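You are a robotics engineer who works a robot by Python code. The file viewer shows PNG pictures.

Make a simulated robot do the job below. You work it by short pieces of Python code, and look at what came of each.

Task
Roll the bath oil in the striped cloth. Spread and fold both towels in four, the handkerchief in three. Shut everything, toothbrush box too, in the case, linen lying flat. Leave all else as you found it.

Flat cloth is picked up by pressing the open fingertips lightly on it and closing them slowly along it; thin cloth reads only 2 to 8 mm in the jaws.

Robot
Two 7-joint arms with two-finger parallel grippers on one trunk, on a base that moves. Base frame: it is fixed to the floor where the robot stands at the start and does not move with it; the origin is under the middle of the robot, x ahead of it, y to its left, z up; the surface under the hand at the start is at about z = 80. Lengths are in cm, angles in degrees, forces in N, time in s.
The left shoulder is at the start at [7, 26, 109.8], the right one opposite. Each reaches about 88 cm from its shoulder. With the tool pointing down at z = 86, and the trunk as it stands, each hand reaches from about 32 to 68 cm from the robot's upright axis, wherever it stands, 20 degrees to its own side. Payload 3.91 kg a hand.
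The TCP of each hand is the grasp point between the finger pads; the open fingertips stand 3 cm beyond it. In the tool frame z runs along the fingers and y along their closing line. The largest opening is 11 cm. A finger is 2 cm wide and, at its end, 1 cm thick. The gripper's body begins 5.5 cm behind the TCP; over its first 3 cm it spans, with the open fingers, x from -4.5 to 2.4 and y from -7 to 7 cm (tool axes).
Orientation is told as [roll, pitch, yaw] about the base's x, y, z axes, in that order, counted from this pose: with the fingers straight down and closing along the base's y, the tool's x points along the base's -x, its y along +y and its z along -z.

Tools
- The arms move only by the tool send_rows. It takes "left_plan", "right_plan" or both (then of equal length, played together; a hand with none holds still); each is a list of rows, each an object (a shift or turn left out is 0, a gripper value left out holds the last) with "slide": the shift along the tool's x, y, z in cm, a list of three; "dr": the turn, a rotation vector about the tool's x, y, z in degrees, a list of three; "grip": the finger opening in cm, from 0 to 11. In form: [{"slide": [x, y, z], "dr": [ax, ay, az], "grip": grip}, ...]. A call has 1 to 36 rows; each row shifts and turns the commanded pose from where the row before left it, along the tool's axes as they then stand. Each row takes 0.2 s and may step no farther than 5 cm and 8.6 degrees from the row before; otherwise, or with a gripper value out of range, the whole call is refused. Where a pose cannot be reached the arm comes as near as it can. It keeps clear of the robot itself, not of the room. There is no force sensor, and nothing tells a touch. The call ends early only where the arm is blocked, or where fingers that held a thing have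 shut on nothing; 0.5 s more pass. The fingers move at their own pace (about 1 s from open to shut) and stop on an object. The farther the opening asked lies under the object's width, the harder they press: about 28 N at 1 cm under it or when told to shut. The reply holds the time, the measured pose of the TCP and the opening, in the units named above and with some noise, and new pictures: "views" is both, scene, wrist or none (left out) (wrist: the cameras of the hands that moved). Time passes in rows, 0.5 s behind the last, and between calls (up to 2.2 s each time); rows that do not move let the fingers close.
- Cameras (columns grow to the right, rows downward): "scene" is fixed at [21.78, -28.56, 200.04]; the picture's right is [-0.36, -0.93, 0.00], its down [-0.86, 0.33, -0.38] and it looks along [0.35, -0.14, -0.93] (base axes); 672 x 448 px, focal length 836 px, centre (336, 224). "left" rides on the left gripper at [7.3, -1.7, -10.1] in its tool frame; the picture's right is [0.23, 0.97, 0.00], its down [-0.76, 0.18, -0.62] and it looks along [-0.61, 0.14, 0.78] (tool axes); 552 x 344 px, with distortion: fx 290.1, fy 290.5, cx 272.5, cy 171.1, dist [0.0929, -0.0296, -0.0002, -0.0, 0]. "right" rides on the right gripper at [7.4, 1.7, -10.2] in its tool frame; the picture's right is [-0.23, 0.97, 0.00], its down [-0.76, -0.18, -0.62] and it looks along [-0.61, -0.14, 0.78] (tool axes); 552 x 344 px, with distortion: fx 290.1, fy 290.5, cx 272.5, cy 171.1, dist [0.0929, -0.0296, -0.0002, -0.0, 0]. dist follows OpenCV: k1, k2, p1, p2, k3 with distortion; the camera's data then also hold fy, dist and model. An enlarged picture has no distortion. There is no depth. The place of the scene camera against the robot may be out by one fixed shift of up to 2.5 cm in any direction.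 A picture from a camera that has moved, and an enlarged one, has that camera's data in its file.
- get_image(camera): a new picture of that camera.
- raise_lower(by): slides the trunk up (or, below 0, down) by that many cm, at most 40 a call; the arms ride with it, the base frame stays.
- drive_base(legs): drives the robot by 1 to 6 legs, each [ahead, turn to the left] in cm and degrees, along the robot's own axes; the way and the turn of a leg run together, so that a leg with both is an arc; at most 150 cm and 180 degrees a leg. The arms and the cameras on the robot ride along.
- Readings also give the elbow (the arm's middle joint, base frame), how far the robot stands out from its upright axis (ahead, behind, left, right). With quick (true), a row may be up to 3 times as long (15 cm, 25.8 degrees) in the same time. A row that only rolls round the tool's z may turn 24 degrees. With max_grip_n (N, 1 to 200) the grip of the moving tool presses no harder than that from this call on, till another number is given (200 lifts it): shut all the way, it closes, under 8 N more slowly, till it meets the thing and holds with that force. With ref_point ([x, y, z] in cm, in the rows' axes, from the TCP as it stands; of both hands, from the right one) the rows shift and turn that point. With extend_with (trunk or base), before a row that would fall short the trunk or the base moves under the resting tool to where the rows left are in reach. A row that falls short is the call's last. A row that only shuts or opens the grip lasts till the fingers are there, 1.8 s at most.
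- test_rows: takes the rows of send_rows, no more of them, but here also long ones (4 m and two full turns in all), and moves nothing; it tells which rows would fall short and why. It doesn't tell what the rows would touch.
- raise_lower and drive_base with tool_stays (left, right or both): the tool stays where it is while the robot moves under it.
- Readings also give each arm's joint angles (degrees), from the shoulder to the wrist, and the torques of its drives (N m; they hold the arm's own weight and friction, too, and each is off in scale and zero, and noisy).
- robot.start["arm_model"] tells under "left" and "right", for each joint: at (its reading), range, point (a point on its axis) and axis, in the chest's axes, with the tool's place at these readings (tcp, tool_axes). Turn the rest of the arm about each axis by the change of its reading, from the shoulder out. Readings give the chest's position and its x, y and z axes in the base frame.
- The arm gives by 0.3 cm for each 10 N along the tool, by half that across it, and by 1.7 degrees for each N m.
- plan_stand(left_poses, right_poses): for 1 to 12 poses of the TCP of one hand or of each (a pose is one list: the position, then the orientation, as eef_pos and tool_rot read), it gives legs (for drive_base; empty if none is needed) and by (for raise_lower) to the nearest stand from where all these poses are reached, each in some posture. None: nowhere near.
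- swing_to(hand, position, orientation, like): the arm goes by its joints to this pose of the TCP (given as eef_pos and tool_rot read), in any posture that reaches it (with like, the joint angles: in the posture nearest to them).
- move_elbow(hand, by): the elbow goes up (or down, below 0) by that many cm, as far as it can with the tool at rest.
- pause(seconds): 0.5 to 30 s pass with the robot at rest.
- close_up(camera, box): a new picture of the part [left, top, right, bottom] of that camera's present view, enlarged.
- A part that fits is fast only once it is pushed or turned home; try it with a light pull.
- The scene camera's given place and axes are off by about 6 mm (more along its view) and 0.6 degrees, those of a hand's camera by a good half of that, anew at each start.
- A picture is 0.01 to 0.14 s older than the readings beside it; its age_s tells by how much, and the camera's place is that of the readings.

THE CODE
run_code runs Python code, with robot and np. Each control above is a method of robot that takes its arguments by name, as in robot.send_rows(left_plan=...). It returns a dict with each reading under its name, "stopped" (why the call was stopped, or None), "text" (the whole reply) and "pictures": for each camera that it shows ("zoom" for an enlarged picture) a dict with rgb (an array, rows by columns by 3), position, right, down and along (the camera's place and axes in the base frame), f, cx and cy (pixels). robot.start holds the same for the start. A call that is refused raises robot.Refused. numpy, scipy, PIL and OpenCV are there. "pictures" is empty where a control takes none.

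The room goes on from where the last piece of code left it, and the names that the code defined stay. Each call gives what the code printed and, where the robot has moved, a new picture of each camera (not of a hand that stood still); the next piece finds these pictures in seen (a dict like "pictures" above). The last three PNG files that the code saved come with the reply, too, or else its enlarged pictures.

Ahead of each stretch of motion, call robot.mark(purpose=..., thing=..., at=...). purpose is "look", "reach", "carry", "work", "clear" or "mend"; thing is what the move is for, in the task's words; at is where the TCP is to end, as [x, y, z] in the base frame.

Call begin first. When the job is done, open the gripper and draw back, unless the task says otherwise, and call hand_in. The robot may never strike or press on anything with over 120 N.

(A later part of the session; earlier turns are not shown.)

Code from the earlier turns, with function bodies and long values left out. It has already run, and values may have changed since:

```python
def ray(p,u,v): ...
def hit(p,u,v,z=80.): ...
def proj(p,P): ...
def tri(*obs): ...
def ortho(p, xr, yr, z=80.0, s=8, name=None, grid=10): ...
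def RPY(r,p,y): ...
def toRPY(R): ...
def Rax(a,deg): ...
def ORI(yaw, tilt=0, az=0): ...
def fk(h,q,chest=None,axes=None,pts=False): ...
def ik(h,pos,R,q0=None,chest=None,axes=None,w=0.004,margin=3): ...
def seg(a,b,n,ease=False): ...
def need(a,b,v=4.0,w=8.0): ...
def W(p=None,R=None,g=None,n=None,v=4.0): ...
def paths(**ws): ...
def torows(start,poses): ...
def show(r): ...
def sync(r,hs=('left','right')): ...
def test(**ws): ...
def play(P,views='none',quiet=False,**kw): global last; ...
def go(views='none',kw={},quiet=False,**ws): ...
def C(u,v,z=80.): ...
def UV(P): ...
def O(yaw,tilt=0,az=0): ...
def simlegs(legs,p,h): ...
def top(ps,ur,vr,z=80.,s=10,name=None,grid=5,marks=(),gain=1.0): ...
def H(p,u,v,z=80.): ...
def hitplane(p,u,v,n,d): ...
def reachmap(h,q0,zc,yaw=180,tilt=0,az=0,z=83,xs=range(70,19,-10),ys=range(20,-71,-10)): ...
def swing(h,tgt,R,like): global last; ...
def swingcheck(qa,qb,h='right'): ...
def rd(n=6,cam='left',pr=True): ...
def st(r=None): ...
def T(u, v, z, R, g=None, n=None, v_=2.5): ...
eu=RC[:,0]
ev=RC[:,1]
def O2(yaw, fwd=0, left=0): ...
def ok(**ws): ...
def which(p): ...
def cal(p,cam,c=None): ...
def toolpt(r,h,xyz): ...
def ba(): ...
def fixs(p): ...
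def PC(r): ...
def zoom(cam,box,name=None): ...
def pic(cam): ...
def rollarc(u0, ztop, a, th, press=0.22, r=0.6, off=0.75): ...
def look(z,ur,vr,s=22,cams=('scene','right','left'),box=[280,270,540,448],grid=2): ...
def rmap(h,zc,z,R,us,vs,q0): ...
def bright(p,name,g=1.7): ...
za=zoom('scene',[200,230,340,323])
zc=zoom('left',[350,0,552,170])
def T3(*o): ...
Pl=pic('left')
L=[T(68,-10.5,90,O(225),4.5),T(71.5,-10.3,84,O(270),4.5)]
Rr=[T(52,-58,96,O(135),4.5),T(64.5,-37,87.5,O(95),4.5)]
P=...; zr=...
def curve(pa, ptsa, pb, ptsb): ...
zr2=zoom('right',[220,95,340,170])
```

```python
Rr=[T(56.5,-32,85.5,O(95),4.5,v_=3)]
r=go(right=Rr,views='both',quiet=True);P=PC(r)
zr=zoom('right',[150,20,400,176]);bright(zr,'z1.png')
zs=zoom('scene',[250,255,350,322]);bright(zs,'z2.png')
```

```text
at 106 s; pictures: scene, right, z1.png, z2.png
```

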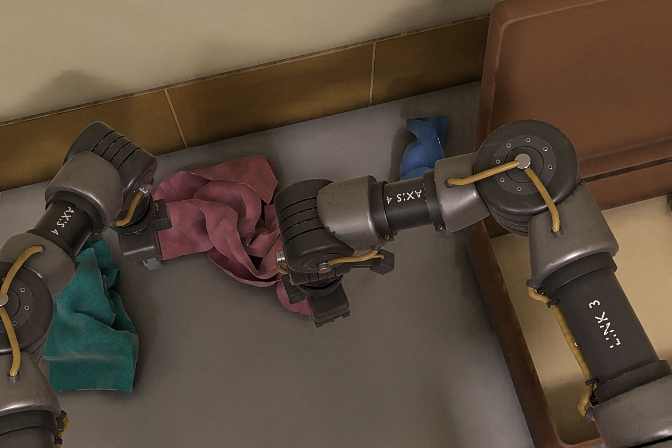

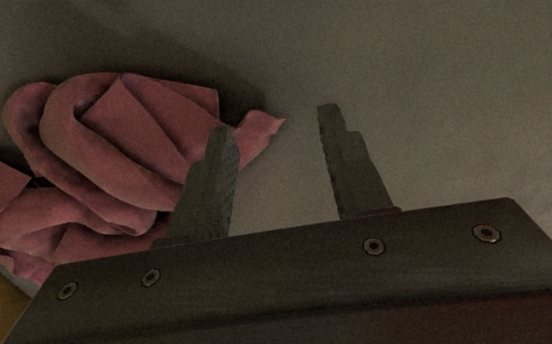

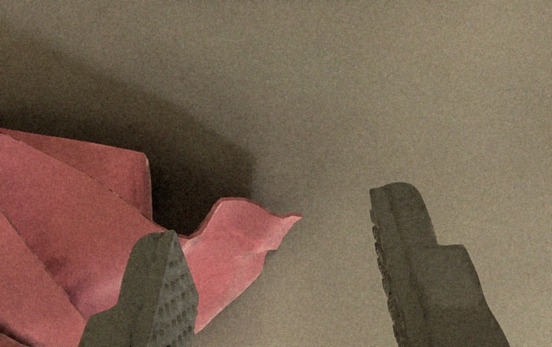

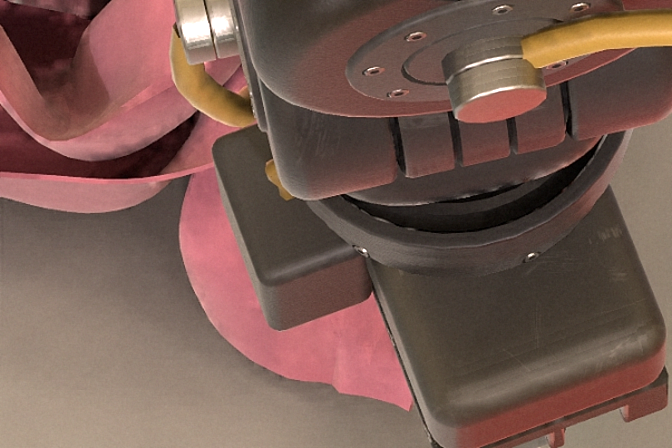

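```python
def pinch(specs,lift=2.5,force=24,views='both'):
    # specs[h]=(u,v,z,R,open,du,dv): tips' middle when open; (du,dv) shift while closing
    A={};B={}
    for h,(u,v,z,R,g,du,dv) in specs.items():
        A[h]=[T(u,v,z+1.6,R,g,v_=3),T(u,v,z,R,g,n=2)]
        k=(g-1.3)/g
        B[h]=[T(u+du*k,v+dv*k,z,R,1.3,n=max(3,int((g-1.3)/0.5))),T(u+du,v+dv,z,R,0,n=1),W(n=2),T(u+du,v+dv,z+lift,R,v_=1.5)]
    if not ok(**{h:A[h]+B[h] for h in A}):return None
    go(quiet=True,**A);st()
    r=go(quiet=True,views=views,kw=dict(max_grip_n=force),**B);st();return r
r=pinch({'left':(73.1,-10.3,79.95,O(270),3.6,0.8,0),'right':(56.8,-30.4,79.95,O(95),4.0,1.7,0)},lift=4)
```

```text
left uvz [ 72.99 -10.27  83.16] dev [-0.11  0.03  0.21] tq [24.22, 0.03, 3.75, -1.65, 0.1, 0.01, 0.03] g 3.56
right uvz [ 56.74 -30.4   83.13] dev [-0.06 -0.    0.18] tq [21.05, -0.11, 6.32, 1.34, 0.04, 0.01, 0.11] g 4.03
left uvz [ 73.9  -10.28  86.89] dev [ 0.    0.02 -0.06] tq [26.73, -0.11, 3.73, -2.8, -0.06, 0.09, -0.03] g 0.22
right uvz [ 58.5  -30.46  87.01] dev [-0.   -0.06  0.06] tq [23.47, -0.78, 6.77, 0.91, 0.01, 0.04, -0.02] g 0.0
at 110 s; pictures: scene, right, left
```

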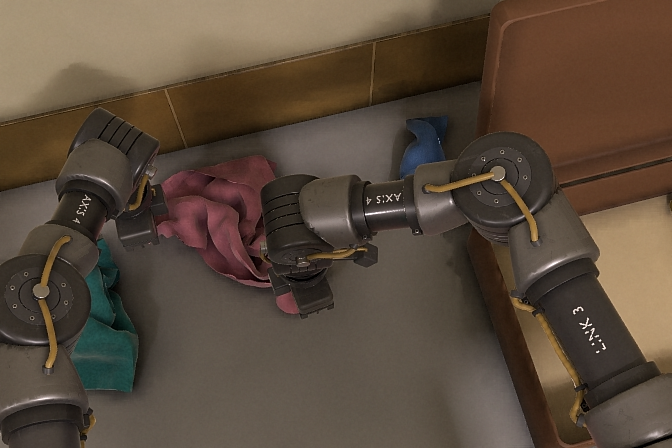

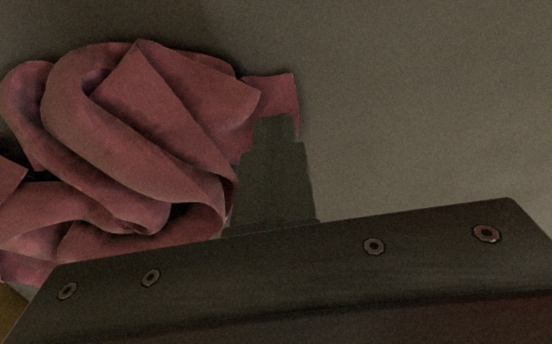

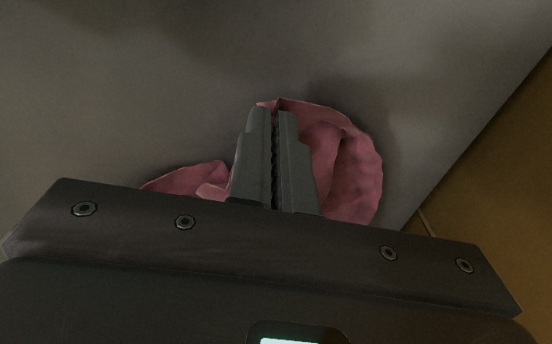

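```python
robot.mark(purpose='mend',thing='pink towel',at=list(C(58.5,-31.5,83)))
r=go(right=[T(58.5,-31.5,84.3,O(95),3.6),W(n=1)],views='both',quiet=True);P=PC(r)
zr=zoom('right',[150,30,380,174]);bright(zr,'z1.png',1.9)
top(P['right'],(50,72),(-40,-20),80.3,32,'o2.png',gain=1.9,grid=2)
```

```text
at 111 s; pictures: scene, right, z1.png, o2.png
```

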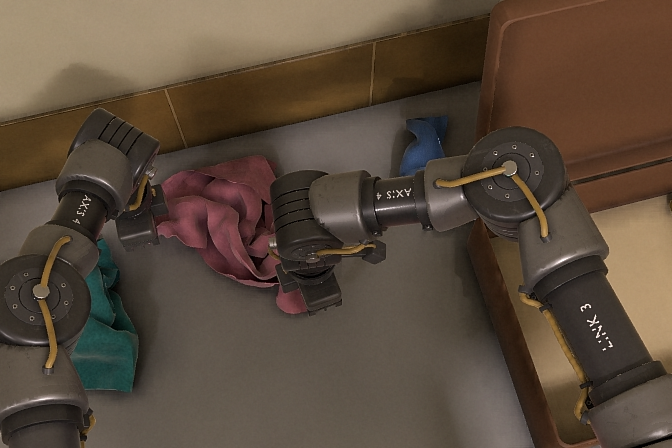

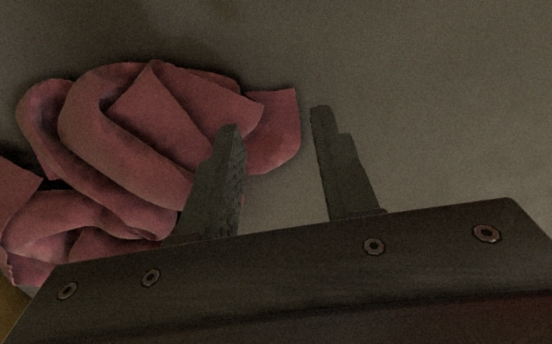

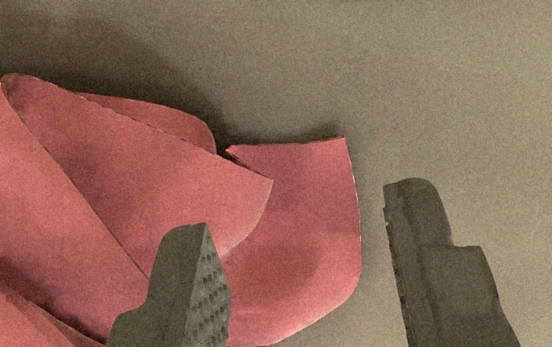

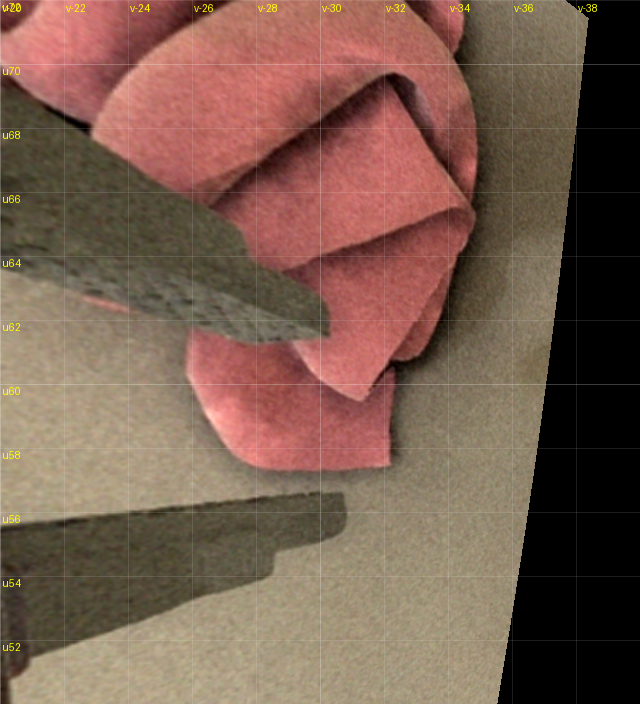

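```python
r=pinch({'right':(58.45,-29.85,79.93,O(178),3.3,0,0.6)},lift=4)
```

```text
left uvz [ 73.83 -10.26  86.92] dev [-0.07  0.04 -0.03] tq [27.04, 0.22, 4.22, -2.27, -0.01, -0.03, 0.03] g 0.22
right uvz [ 58.48 -29.83  83.15] dev [0.03 0.02 0.22] tq [21.25, 0.77, 5.94, 0.26, -0.01, -0.05, 0.07] g 3.29
left uvz [ 73.87 -10.27  86.88] dev [-0.03  0.03 -0.07] tq [27.5, 0.51, 4.0, -2.28, -0.05, 0.02, 0.03] g 0.22
right uvz [ 58.44 -29.27  86.97] dev [-0.01 -0.02  0.04] tq [23.39, 0.1, 6.64, 0.04, 0.0, 0.1, 0.01] g 0.15
at 116 s; pictures: scene, right
```

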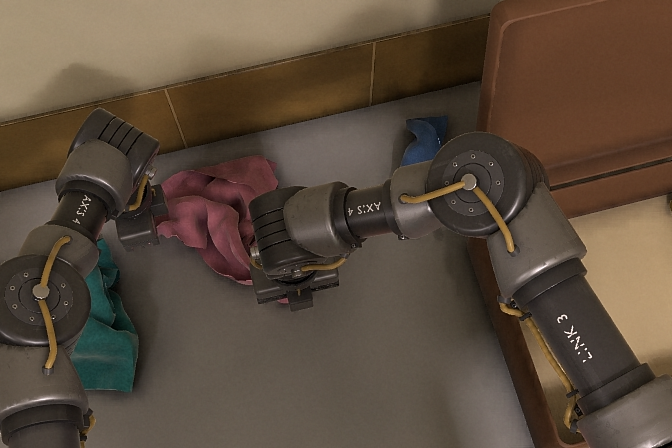

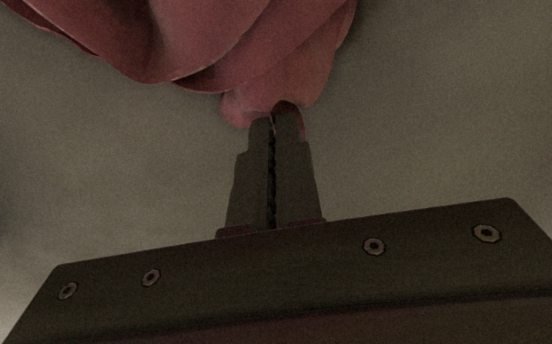

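```python
robot.mark(purpose='work',thing='pink towel',at=list(C(60,-9,120)))
L=[T(69,-10,94,O(270)),T(62,-9,106,O(270)),T(60,-9,117,O(270))]
Rr=[T(58.5,-35,94,O(205)),T(60,-42,106,O(235)),T(60,-44,117,O(255))]
print(ok(left=L,right=Rr))
```

```text
True
at 116 s; pictures: scene
```

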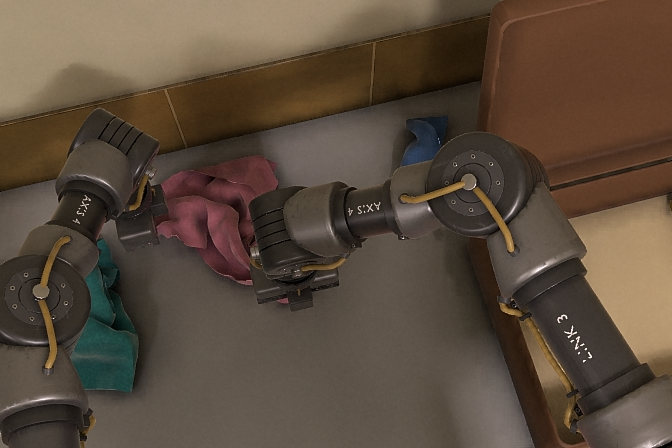

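```python
r=go(left=L,right=Rr,views='both');P=PC(r)
zs=zoom('scene',[60,130,480,410]);bright(zs,'z1.png',1.4)
```

```text
left [58.58, -15.28, 119.99] [0.2, -0.1, -96.2] grip 0.22 dev [-0.12  0.04 -0.01] 0.2 q [135.6, 20.9, -122.5, 96.7, -71.7, 39.9, 70.0] elb [41.6, 3.3, 148.5]
right [55.01, -50.1, 120.12] [0.2, -0.2, -111.3] grip 0.15 dev [0.03 0.03 0.12] 0.3 q [139.0, 11.2, -129.0, 95.1, -59.3, 45.1, -85.5] elb [33.8, -64.4, 150.8]
t 119.5 base [4.42, -30.17, -6.1] chest [4.19, -29.97, 123.74] stopped None
at 120 s; pictures: scene, right, left, z1.png
```

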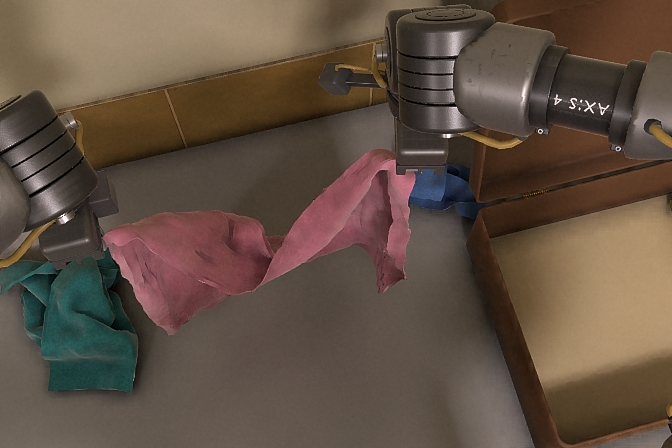

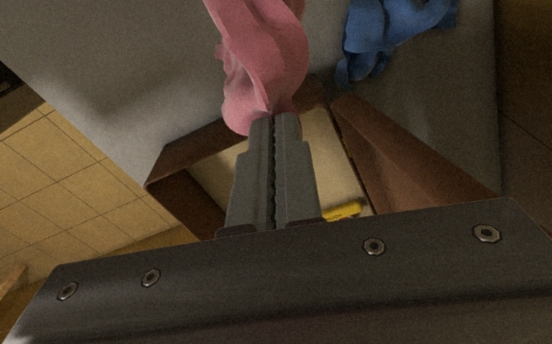

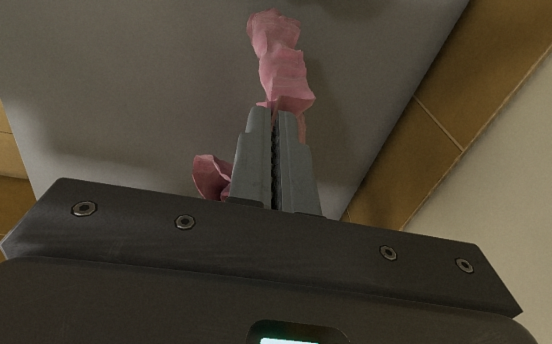

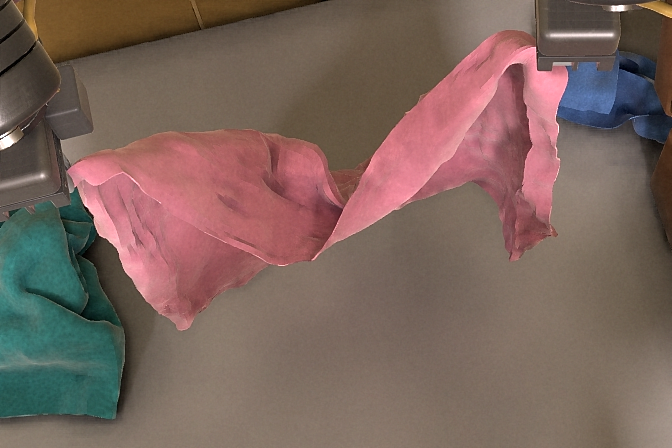

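```python
def HU(p,a,b,u): return UV(hitplane(fixs(p),a,b,eu,u)).round(1)
def HV(p,a,b,v): return UV(hitplane(fixs(p),a,b,ev,v)).round(1)
zs=zoom('scene',[60,130,480,410]);bright(zs,'z1.png',1.4)
zl=zoom('left',[150,0,400,220]);bright(zl,'z2.png',1.4)
hem=[(75,172),(130,178),(165,207),(240,250),(315,260),(350,200),(420,110),(490,45),(530,40)]
for u in(56,58,60,62):
    pts=np.array([HU(zs,*x,u) for x in hem]);print(u,pts[:,1:].tolist(),np.linalg.norm(np.diff(pts,axis=0),axis=1).sum().round(1))
    print('   bottom',HU(zs,183,328,u),HU(zs,515,260,u),HU(zs,557,235,u))
print(T3((zs,183,328),(P['left'],262,12)))
```

```text
56 [[-12.0, 126.2], [-14.6, 123.4], [-15.6, 117.3], [-18.9, 105.4], [-23.9, 98.7], [-27.5, 110.0], [-32.8, 122.8], [-37.2, 129.7], [-39.6, 129.0]] 67.1
   bottom [ 56.  -11.7  89.7] [ 56.  -41.   84.2] [ 56.  -44.6  88.5]
58 [[-11.1, 121.7], [-14.0, 118.7], [-15.0, 112.3], [-18.5, 99.7], [-23.8, 92.5], [-27.6, 104.6], [-33.3, 118.1], [-37.9, 125.4], [-40.5, 124.7]] 71.3
   bottom [ 58.  -10.9  82.9] [ 58.  -42.   77.1] [ 58.  -45.8  81.7]
60 [[-10.3, 117.2], [-13.3, 114.0], [-14.4, 107.3], [-18.0, 93.9], [-23.7, 86.3], [-27.7, 99.1], [-33.7, 113.4], [-38.6, 121.1], [-41.4, 120.4]] 75.5
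   bottom [ 60.  -10.   76.2] [ 60.  -42.9  70.1] [ 60.  -47.   74.9]
62 [[-9.5, 112.7], [-12.6, 109.4], [-13.8, 102.3], [-17.6, 88.1], [-23.6, 80.1], [-27.9, 93.6], [-34.2, 108.7], [-39.3, 116.8], [-42.2, 116.1]] 79.5
   bottom [62.  -9.2 69.5] [ 62.  -43.9  63. ] [ 62.  -48.1  68.1]
(array([ 58.85, -10.63,  80.41]), [0.12, 0.12])
at 122 s; pictures: z1.png, z2.png
```

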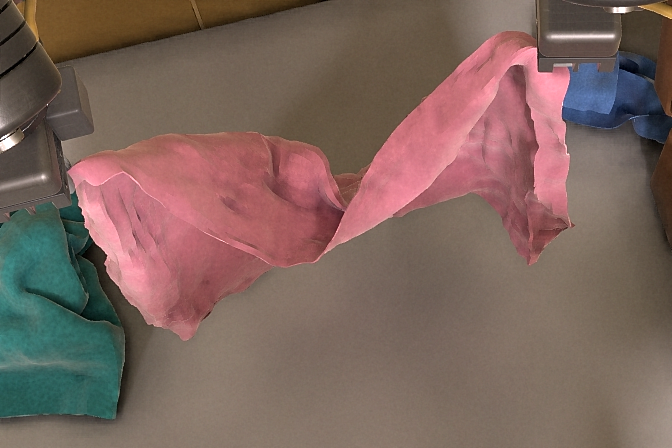

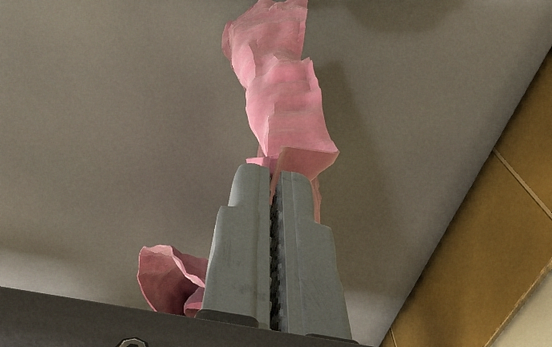

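```python
for a in[(280,267),(315,262)]:
    for b in[(142,247),(138,270),(165,245),(150,305)]:
        print(a,b,T3((zs,*a),(zl,*b)))
zr=zoom('right',[150,0,400,200]);bright(zr,'z2.png',1.4)
```

```text
(280, 267) (142, 247) (array([ 54.01, -21.37, 105.08]), [0.07, 0.07])
(280, 267) (138, 270) (array([ 53.82, -21.64, 106.84]), [0.34, 0.34])
(280, 267) (165, 245) (array([ 54.93, -21.55, 103.74]), [0.45, 0.45])
(280, 267) (150, 305) (array([ 54.18, -22.07, 108.74]), [1.34, 1.34])
(315, 262) (142, 247) (array([ 54.01, -23.64, 102.66]), [0.59, 0.59])
(315, 262) (138, 270) (array([ 53.81, -23.91, 104.59]), [0.13, 0.13])
(315, 262) (165, 245) (array([ 55.03, -23.9 , 101.08]), [0.03, 0.03])
(315, 262) (150, 305) (array([ 54.21, -24.38, 106.64]), [0.98, 0.98])
at 124 s; pictures: z2.png
```

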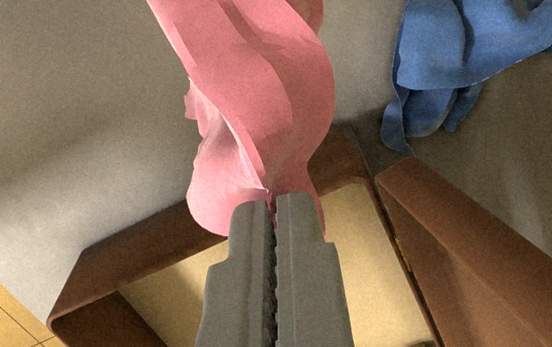

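```python
L=[T(60,-6,119,O(270),v_=1.5)]
Rr=[T(60,-51,119,O(262),v_=1.5)]
if ok(left=L,right=Rr):
    r=go(left=L,right=Rr,views='both',quiet=True);st();P=PC(r)
    zs=zoom('scene',[40,100,520,420]);bright(zs,'z1.png',1.4)
    zl=zoom('left',[150,0,400,220]);bright(zl,'z2.png',1.4)
```

```text
left uvz [ 59.86  -5.94 121.95] dev [-0.14  0.06 -0.05] tq [19.44, -2.39, 5.38, -4.68, -0.07, -0.03, 0.05] g 0.22
right uvz [ 60.03 -50.98 122.1 ] dev [0.03 0.02 0.1 ] tq [19.09, -1.62, 5.32, -3.43, 0.09, -0.06, 0.02] g 0.15
at 126 s; pictures: scene, right, left, z1.png, z2.png
```

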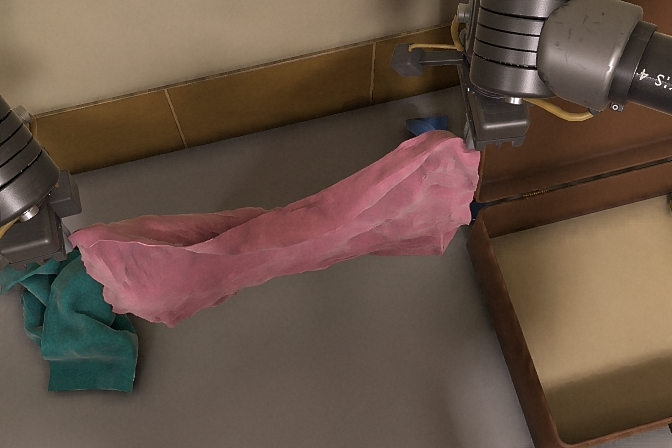

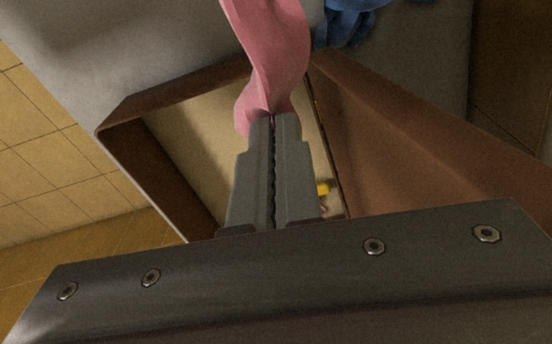

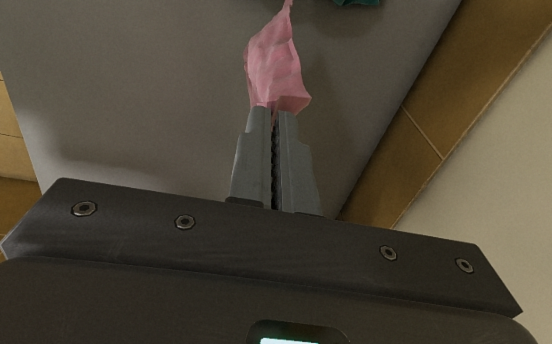

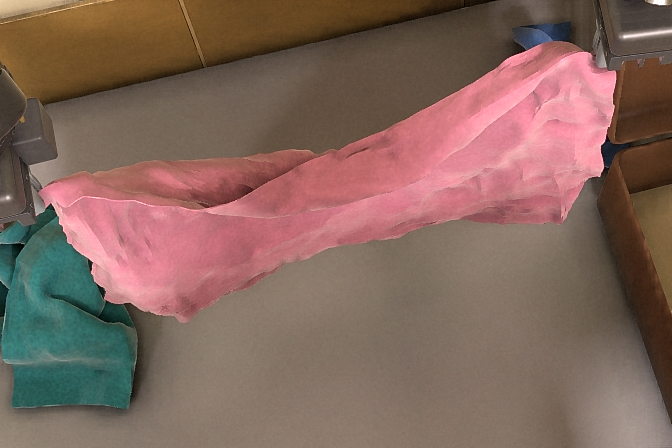

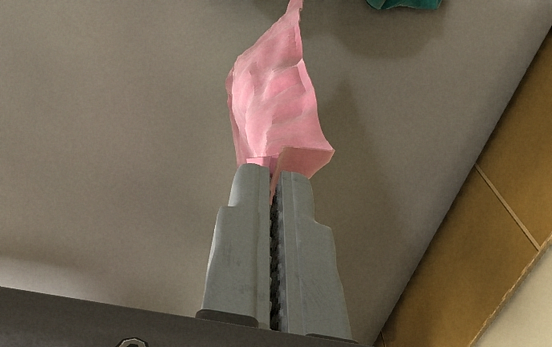

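```python
zs=zoom('scene',[40,100,520,420]);bright(zs,'z1.png',1.4)
hem=[(45,188),(80,197),(140,203),(205,210),(260,217),(330,208),(400,188),(460,150),(520,95),(560,58),(595,55)]
for u in(57,58,59,60):
    pts=np.array([HU(zs,*x,u) for x in hem]);print(u,pts[:,1:].tolist())
    print('   bottom',HU(zs,185,321,u),HU(zs,563,222,u))
```

```text
57 [[-9.0, 126.6], [-10.6, 123.8], [-14.0, 120.2], [-18.0, 115.8], [-21.7, 111.5], [-27.4, 109.6], [-33.3, 110.2], [-38.2, 115.1], [-42.5, 122.7], [-45.0, 127.2], [-47.6, 126.3]]
   bottom [ 57.  -11.5  89.2] [ 57.  -49.8  89.6]
58 [[-8.5, 124.4], [-10.1, 121.5], [-13.6, 117.8], [-17.8, 113.3], [-21.6, 108.9], [-27.4, 107.0], [-33.5, 107.5], [-38.6, 112.6], [-43.0, 120.4], [-45.5, 125.1], [-48.3, 124.2]]
   bottom [ 58.  -11.1  85.9] [ 58.  -50.5  86.4]
59 [[-8.0, 122.2], [-9.7, 119.3], [-13.3, 115.5], [-17.6, 110.9], [-21.5, 106.3], [-27.5, 104.3], [-33.7, 104.8], [-39.0, 110.1], [-43.5, 118.1], [-46.1, 122.9], [-49.0, 122.0]]
   bottom [ 59.  -10.7  82.6] [ 59.  -51.2  83.1]
60 [[-7.5, 120.1], [-9.2, 117.0], [-12.9, 113.1], [-17.3, 108.4], [-21.4, 103.7], [-27.5, 101.6], [-34.0, 102.2], [-39.3, 107.6], [-44.0, 115.9], [-46.7, 120.8], [-49.6, 119.8]]
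   bottom [ 60.  -10.3  79.4] [ 60.  -52.   79.9]
at 127 s; pictures: z1.png
```

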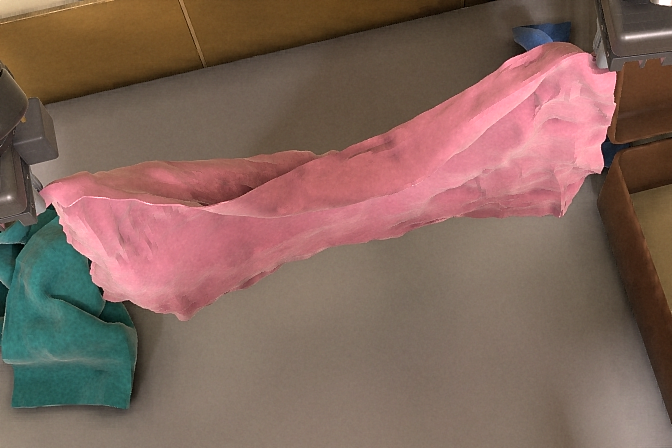

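```python
L=[T(64.5,-3.7,117.5,O(270),v_=1.2)]
Rr=[T(64.5,-52,117.5,O2(268,0,-20),v_=1.2)]
if ok(left=L,right=Rr):
    r=go(left=L,right=Rr,views='both',quiet=True);st();P=PC(r)
    zs=zoom('scene',[0,70,540,430]);bright(zs,'z1.png',1.4)
    zl=zoom('left',[150,0,400,220]);bright(zl,'z2.png',1.4)
```

```text
left uvz [ 64.37  -3.67 120.5 ] dev [-0.13  0.03  0.  ] tq [21.36, -1.87, 5.33, -5.04, -0.15, 0.09, -0.05] g 0.22
right uvz [ 64.43 -51.   120.38] dev [-0.07 -0.03  0.06] tq [21.9, 2.45, 2.86, -3.61, -0.33, -0.3, 0.06] g 0.15
at 130 s; pictures: scene, right, left, z1.png, z2.png
```

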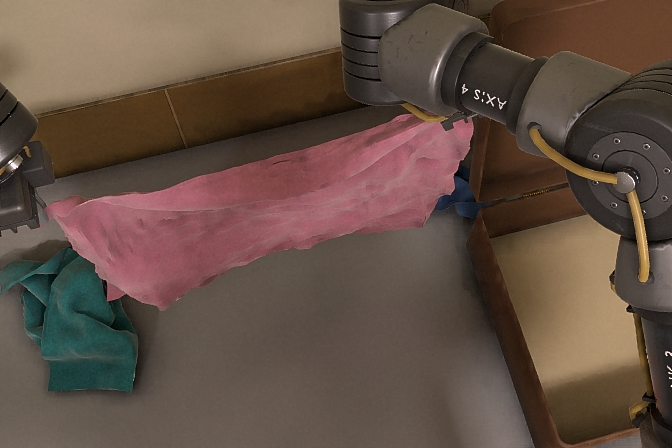

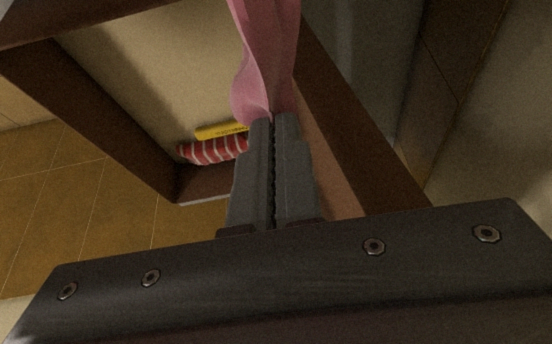

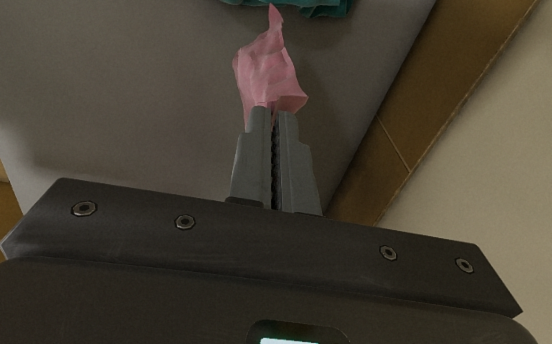

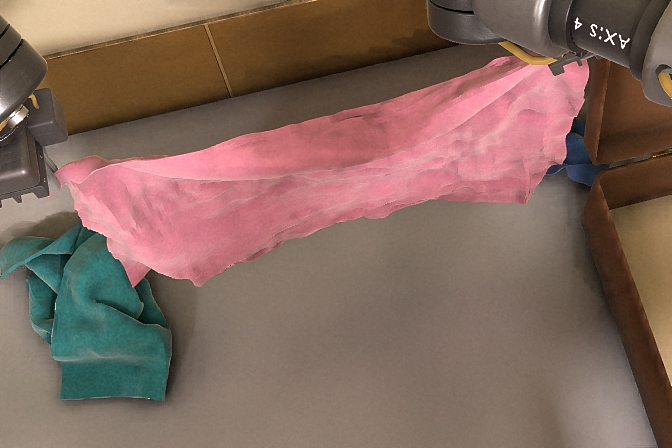

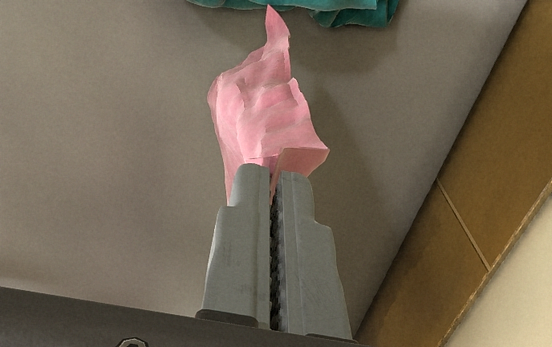

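```python
print('corner',T3((zs,134,288),(zl,269,5)))
for u in(62,63,64):
    print(u,[HU(zs,*x,u).tolist() for x in[(150,176),(250,177),(330,168),(420,145),(480,100)]],'bottom',[HU(zs,*x,u).tolist() for x in[(198,287),(300,237),(380,217),(450,201),(527,204)]])
```

```text
corner (array([64.26, -3.15, 86.2 ]), [0.03, 0.03])
62 [[62.0, -12.4, 118.4], [62.0, -20.2, 113.3], [62.0, -27.4, 111.0], [62.0, -36.0, 111.2], [62.0, -41.5, 117.6]] bottom [[62.0, -10.3, 87.5], [62.0, -22.8, 95.1], [62.0, -31.6, 95.1], [62.0, -39.4, 94.6], [62.0, -48.9, 87.3]]
63 [[63.0, -12.1, 116.3], [63.0, -20.1, 111.1], [63.0, -27.5, 108.7], [63.0, -36.3, 108.9], [63.0, -41.9, 115.5]] bottom [[63.0, -9.9, 84.6], [63.0, -22.8, 92.4], [63.0, -31.8, 92.4], [63.0, -39.8, 91.8], [63.0, -49.5, 84.4]]
64 [[64.0, -11.7, 114.2], [64.0, -20.0, 108.8], [64.0, -27.5, 106.4], [64.0, -36.6, 106.6], [64.0, -42.3, 113.3]] bottom [[64.0, -9.5, 81.7], [64.0, -22.7, 89.7], [64.0, -31.9, 89.7], [64.0, -40.1, 89.1], [64.0, -50.1, 81.5]]
at 130 s; pictures: none, as the robot has not moved
```

```python
r=robot.drive_base(legs=[[-11.5,0]]);last=r;sync(r)
r=robot.drive_base(legs=[[-7.5,0]],tool_stays='both');last=r;sync(r);show(r)
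L=[T(53,1,114,O(270),v_=1.2)]
Rr=[T(53,-49.5,114,O2(268,0,-5),v_=1.2)]
if ok(left=L,right=Rr):
    r=go(left=L,right=Rr,views='both',quiet=True);st();P=PC(r)
    zs=zoom('scene',[0,88,540,448]);bright(zs,'z1.png',1.4)
    zl=zoom('left',[150,0,400,220]);bright(zl,'z2.png',1.4)
```

```text
left [52.1, -9.26, 120.5] [0.2, -0.1, -96.2] grip 0.22 dev [0. 0. 0.] 0.0 q [130.8, 13.6, -136.2, 68.6, -74.2, 48.7, 45.3] elb [28.3, 0.4, 146.4]
right [47.17, -56.27, 120.33] [0.7, -20.2, -98.3] grip 0.15 dev [0. 0. 0.] 0.0 q [129.9, -5.7, -147.9, 62.3, -79.8, 50.7, -133.7] elb [23.3, -52.8, 145.7]
t 134.9 base [-11.97, -28.26, -6.4] chest [-11.74, -28.27, 123.7] stopped None
left uvz [ 53.02   1.06 116.93] dev [ 0.02  0.06 -0.07] tq [24.0, -2.34, 4.54, -5.09, -0.11, 0.04, 0.01] g 0.22
right uvz [ 53.1  -49.18 116.94] dev [ 0.1   0.06 -0.05] tq [24.29, 0.67, 4.15, -3.88, -0.2, -0.11, -0.04] g 0.15
at 137 s; pictures: scene, right, left, z1.png, z2.png
```

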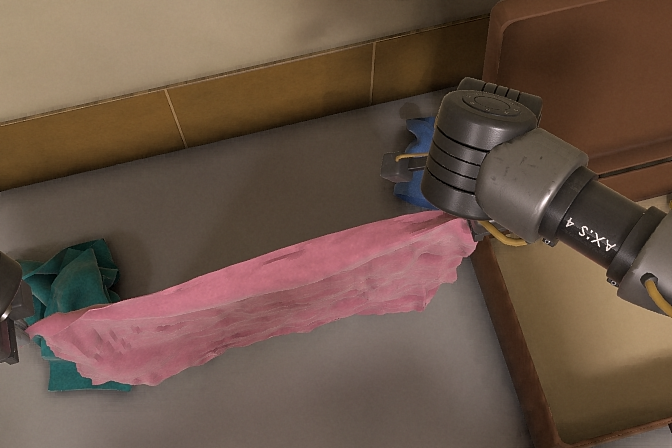

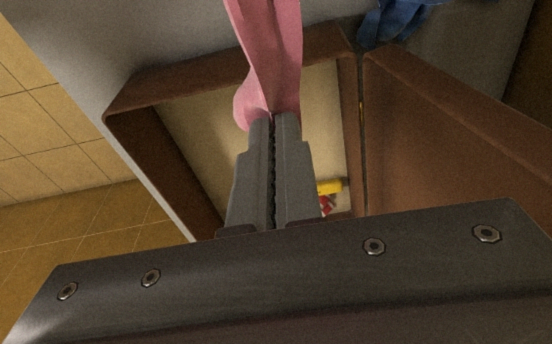

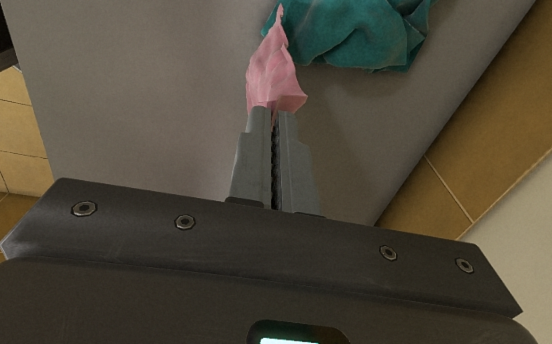

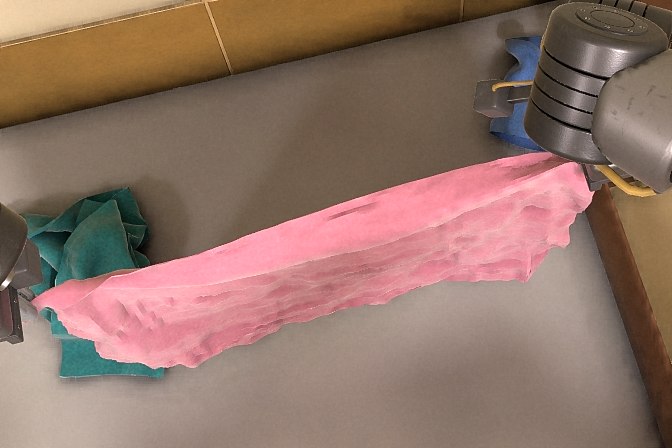

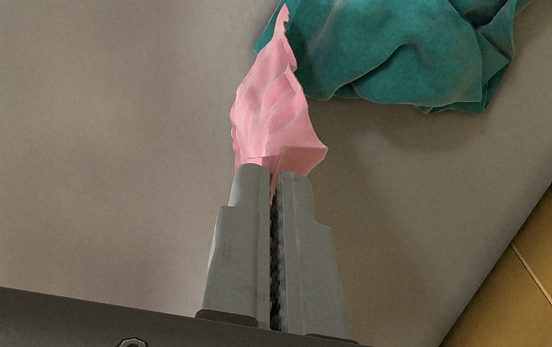

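```python
prof=[(55.5,113.5),(52,110),(46,104.5),(38,97),(30,89),(25,83.8),(22.6,81.0)]
L=[T(u,0.6,z,O(270),v_=2.6) for u,z in prof]
Rr=[T(u,-49.2,z,O2(268,-8*i/6,-5),v_=2.6) for i,(u,z) in enumerate(prof)]
if ok(left=L,right=Rr):
    r=go(left=L,right=Rr,views='both',quiet=True);st();P=PC(r)
    top(P['scene'],(15,65),(-60,15),80.2,14,'o1.png',gain=1.4)
```

```text
left uvz [22.6   0.62 84.22] dev [0.   0.02 0.22] tq [13.61, 0.57, 3.09, 2.81, 0.03, 0.36, 0.05] g 0.25
right uvz [ 23.08 -48.99  83.98] dev [ 0.06 -0.04  0.02] tq [18.36, 0.23, 5.26, 3.48, -0.01, 0.25, -0.03] g 0.15
at 143 s; pictures: scene, right, left, o1.png
```

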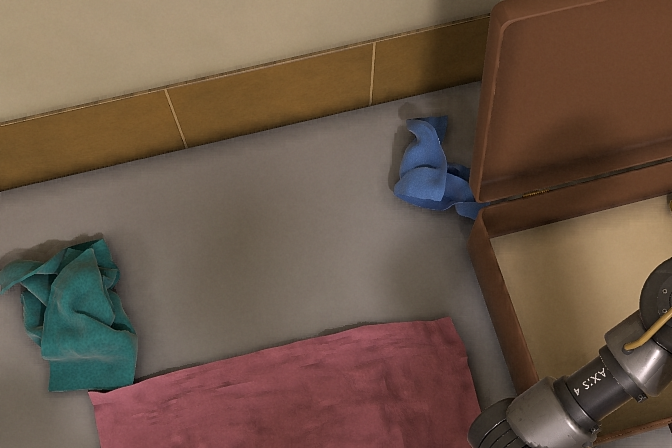

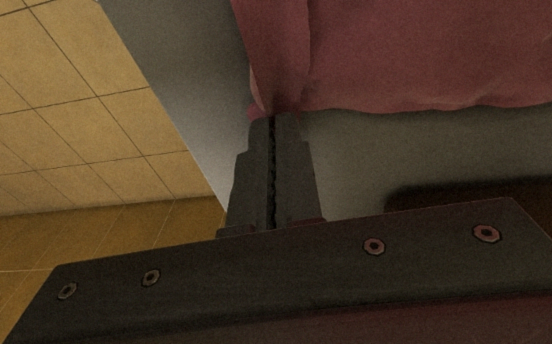

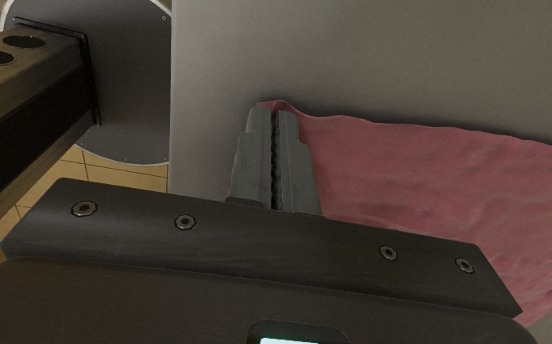

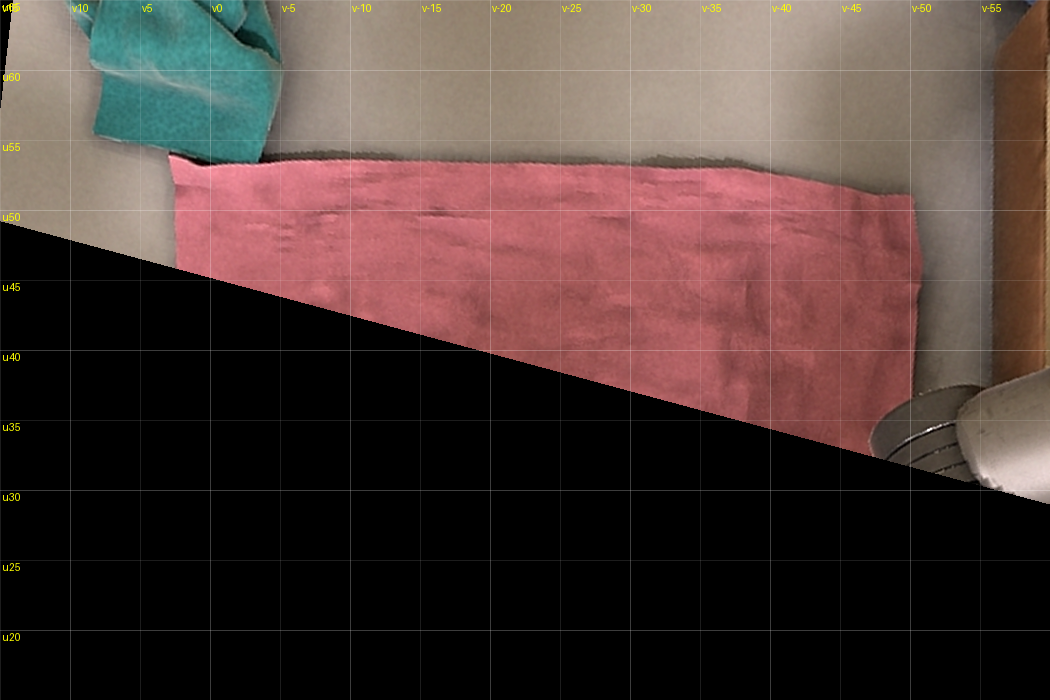

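```python
show(last)
RL=O(270);RR=O2(268,-8,-5)
L=[T(22.0,0.6,81.2,RL,3.6,n=3),T(22.5,0.6,85.5,RL,3.6)]
Rr=[T(21.6,-49.2,81.0,RR,3.6,n=3),T(22.5,-49.2,85.5,RR,3.6)]
if ok(left=L,right=Rr):
    r=go(left=L,right=Rr,views='both',quiet=True);st();P=PC(r)
    top(P['left'],(12,40),(-25,10),80.2,22,'o1.png',gain=1.6,grid=2)
    top(P['right'],(12,40),(-62,-35),80.2,22,'o2.png',gain=1.8,grid=2)
```

```text
left [22.54, -1.79, 84.22] [0.2, 0.1, -96.2] grip 0.25 dev [0.   0.01 0.22] 0.2 q [87.3, 45.3, -126.2, 136.8, -63.2, -28.3, 85.3] elb [28.9, 18.8, 120.7]
right [17.74, -51.16, 83.98] [-7.8, -5.1, -98.2] grip 0.15 dev [ 0.05 -0.05  0.02] 0.2 q [89.9, 18.9, -127.2, 129.1, -62.3, -13.6, -72.7] elb [27.8, -68.7, 121.9]
t 142.5 base [-11.93, -28.26, -6.4] chest [-11.73, -28.32, 123.87] stopped None
left uvz [22.46  0.62 88.56] dev [-0.04  0.02  0.06] tq [15.5, -0.68, 4.67, 2.09, -0.16, 0.15, 0.03] g 3.63
right uvz [ 22.89 -49.01  88.46] dev [-0.03 -0.06  0.  ] tq [18.32, -0.39, 5.48, 3.25, 0.0, 0.26, 0.03] g 3.6
at 144 s; pictures: scene, right, left, o1.png, o2.png
```

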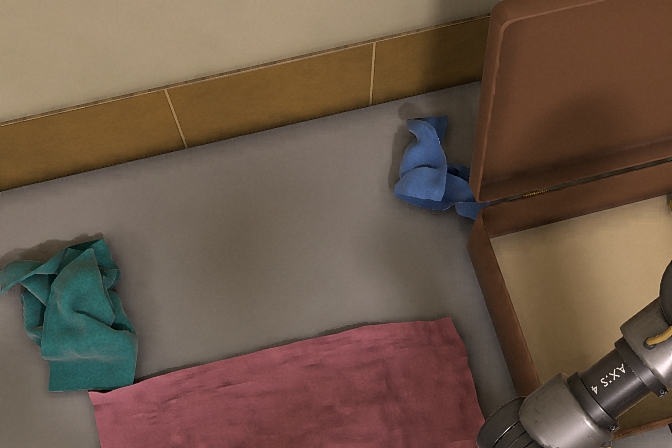

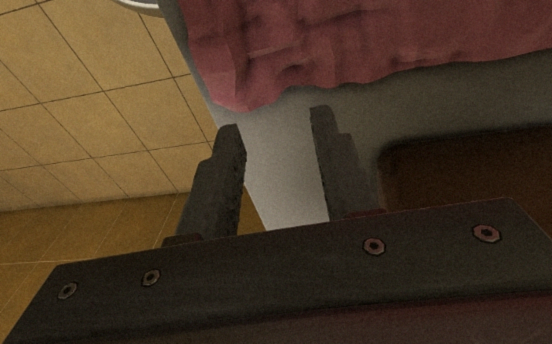

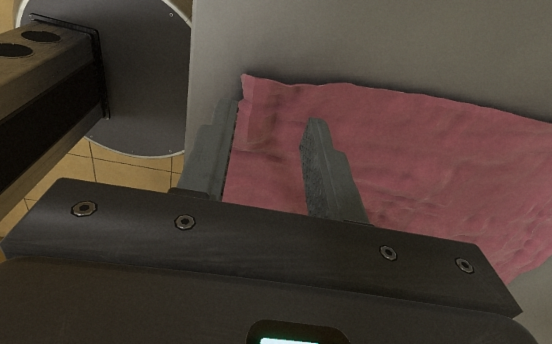

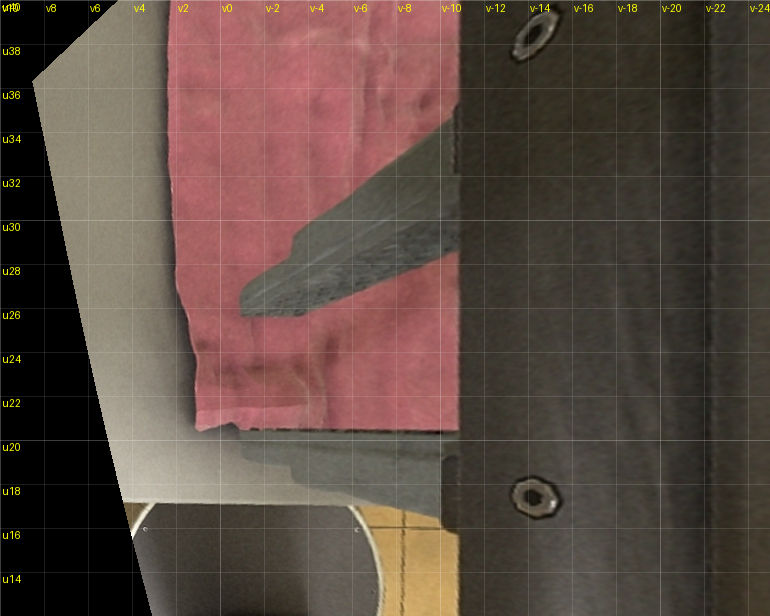

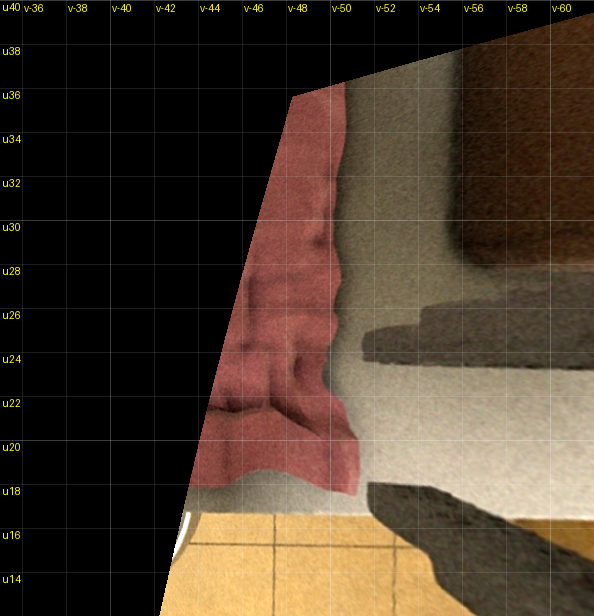

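```python
r=pinch({'left':(22.7,-0.5,79.95,O(270),3.4,1.5,0),'right':(20.6,-49.3,79.93,O(268),3.4,1.5,0)},lift=2.5)
```

```text
left uvz [22.68 -0.45 83.15] dev [-0.02  0.05  0.2 ] tq [13.81, 0.48, 3.51, 2.11, -0.02, 0.09, -0.04] g 3.35
right uvz [ 20.61 -49.29  83.11] dev [0.01 0.01 0.18] tq [15.42, 0.35, 3.83, 3.48, 0.09, 0.28, 0.03] g 3.32
left uvz [24.22 -0.41 85.46] dev [0.02 0.09 0.01] tq [16.8, -0.14, 4.88, 2.22, -0.13, 0.13, -0.03] g 0.28
right uvz [ 22.15 -49.33  85.39] dev [ 0.05 -0.03 -0.04] tq [17.74, -0.15, 5.06, 3.79, 0.14, 0.04, 0.01] g 0.93
at 148 s; pictures: scene, right, left
```

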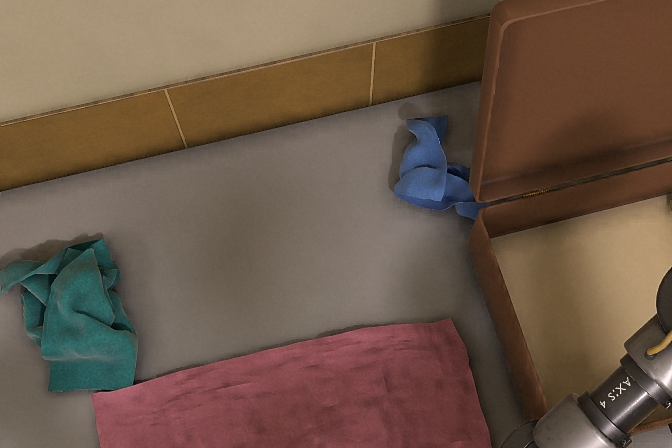

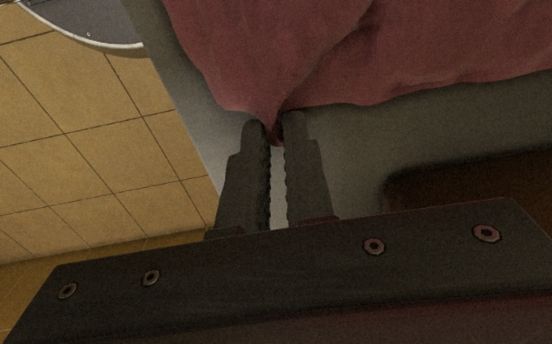

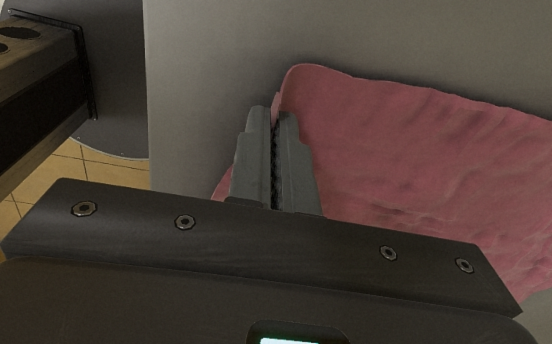

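```python
P=PC(r);print(H(P['scene'],92,394,80.2),H(P['scene'],452,319,80.2),H(P['scene'],270,346,80.2))
robot.mark(purpose='work',thing='pink towel',at=list(C(49.5,1,84.5)))
def foldarc(a,b,h,z0=82.5,z1=81.6,n=6):
    out=[]
    for i in range(1,n+1):
        s=i/n;p=np.array(a)+(np.array(b)-np.array(a))*s
        base=z0+(z1-z0)*s;bump=0.5*(np.sin(np.pi*s)+1-abs(2*s-1))
        out.append((p[0],p[1],base+(80+h-(z0+z1)/2)*bump,s))
    return out
L=[T(u,v,z,O2(270,-18*s,0),v_=2.8) for u,v,z,s in foldarc((24.2,-0.5),(49.6,0.9),12)]
Rr=[T(u,v,z,O2(268,-18*s,-8*s),v_=2.8) for u,v,z,s in foldarc((22.1,-49.3),(47.6,-48.7),12)]
if ok(left=L,right=Rr):
    r=go(left=L,right=Rr,views='both',quiet=True);st();P=PC(r)
    top(P['scene'],(25,65),(-60,15),80.5,14,'o1.png',gain=1.4)
```

```text
[53.43  2.43 80.2 ] [ 50.54 -50.39  80.2 ] [ 53.59 -23.62  80.2 ]
left uvz [50.49  0.97 84.52] dev [-0.03  0.07  0.07] tq [25.74, -0.2, 2.71, -3.44, -0.48, 0.24, -0.03] g 0.25
right uvz [ 48.55 -48.19  84.48] dev [0.02 0.11 0.05] tq [25.11, -0.45, 3.13, -1.1, -0.35, 0.21, 0.06] g 0.22
at 152 s; pictures: scene, right, left, o1.png
```

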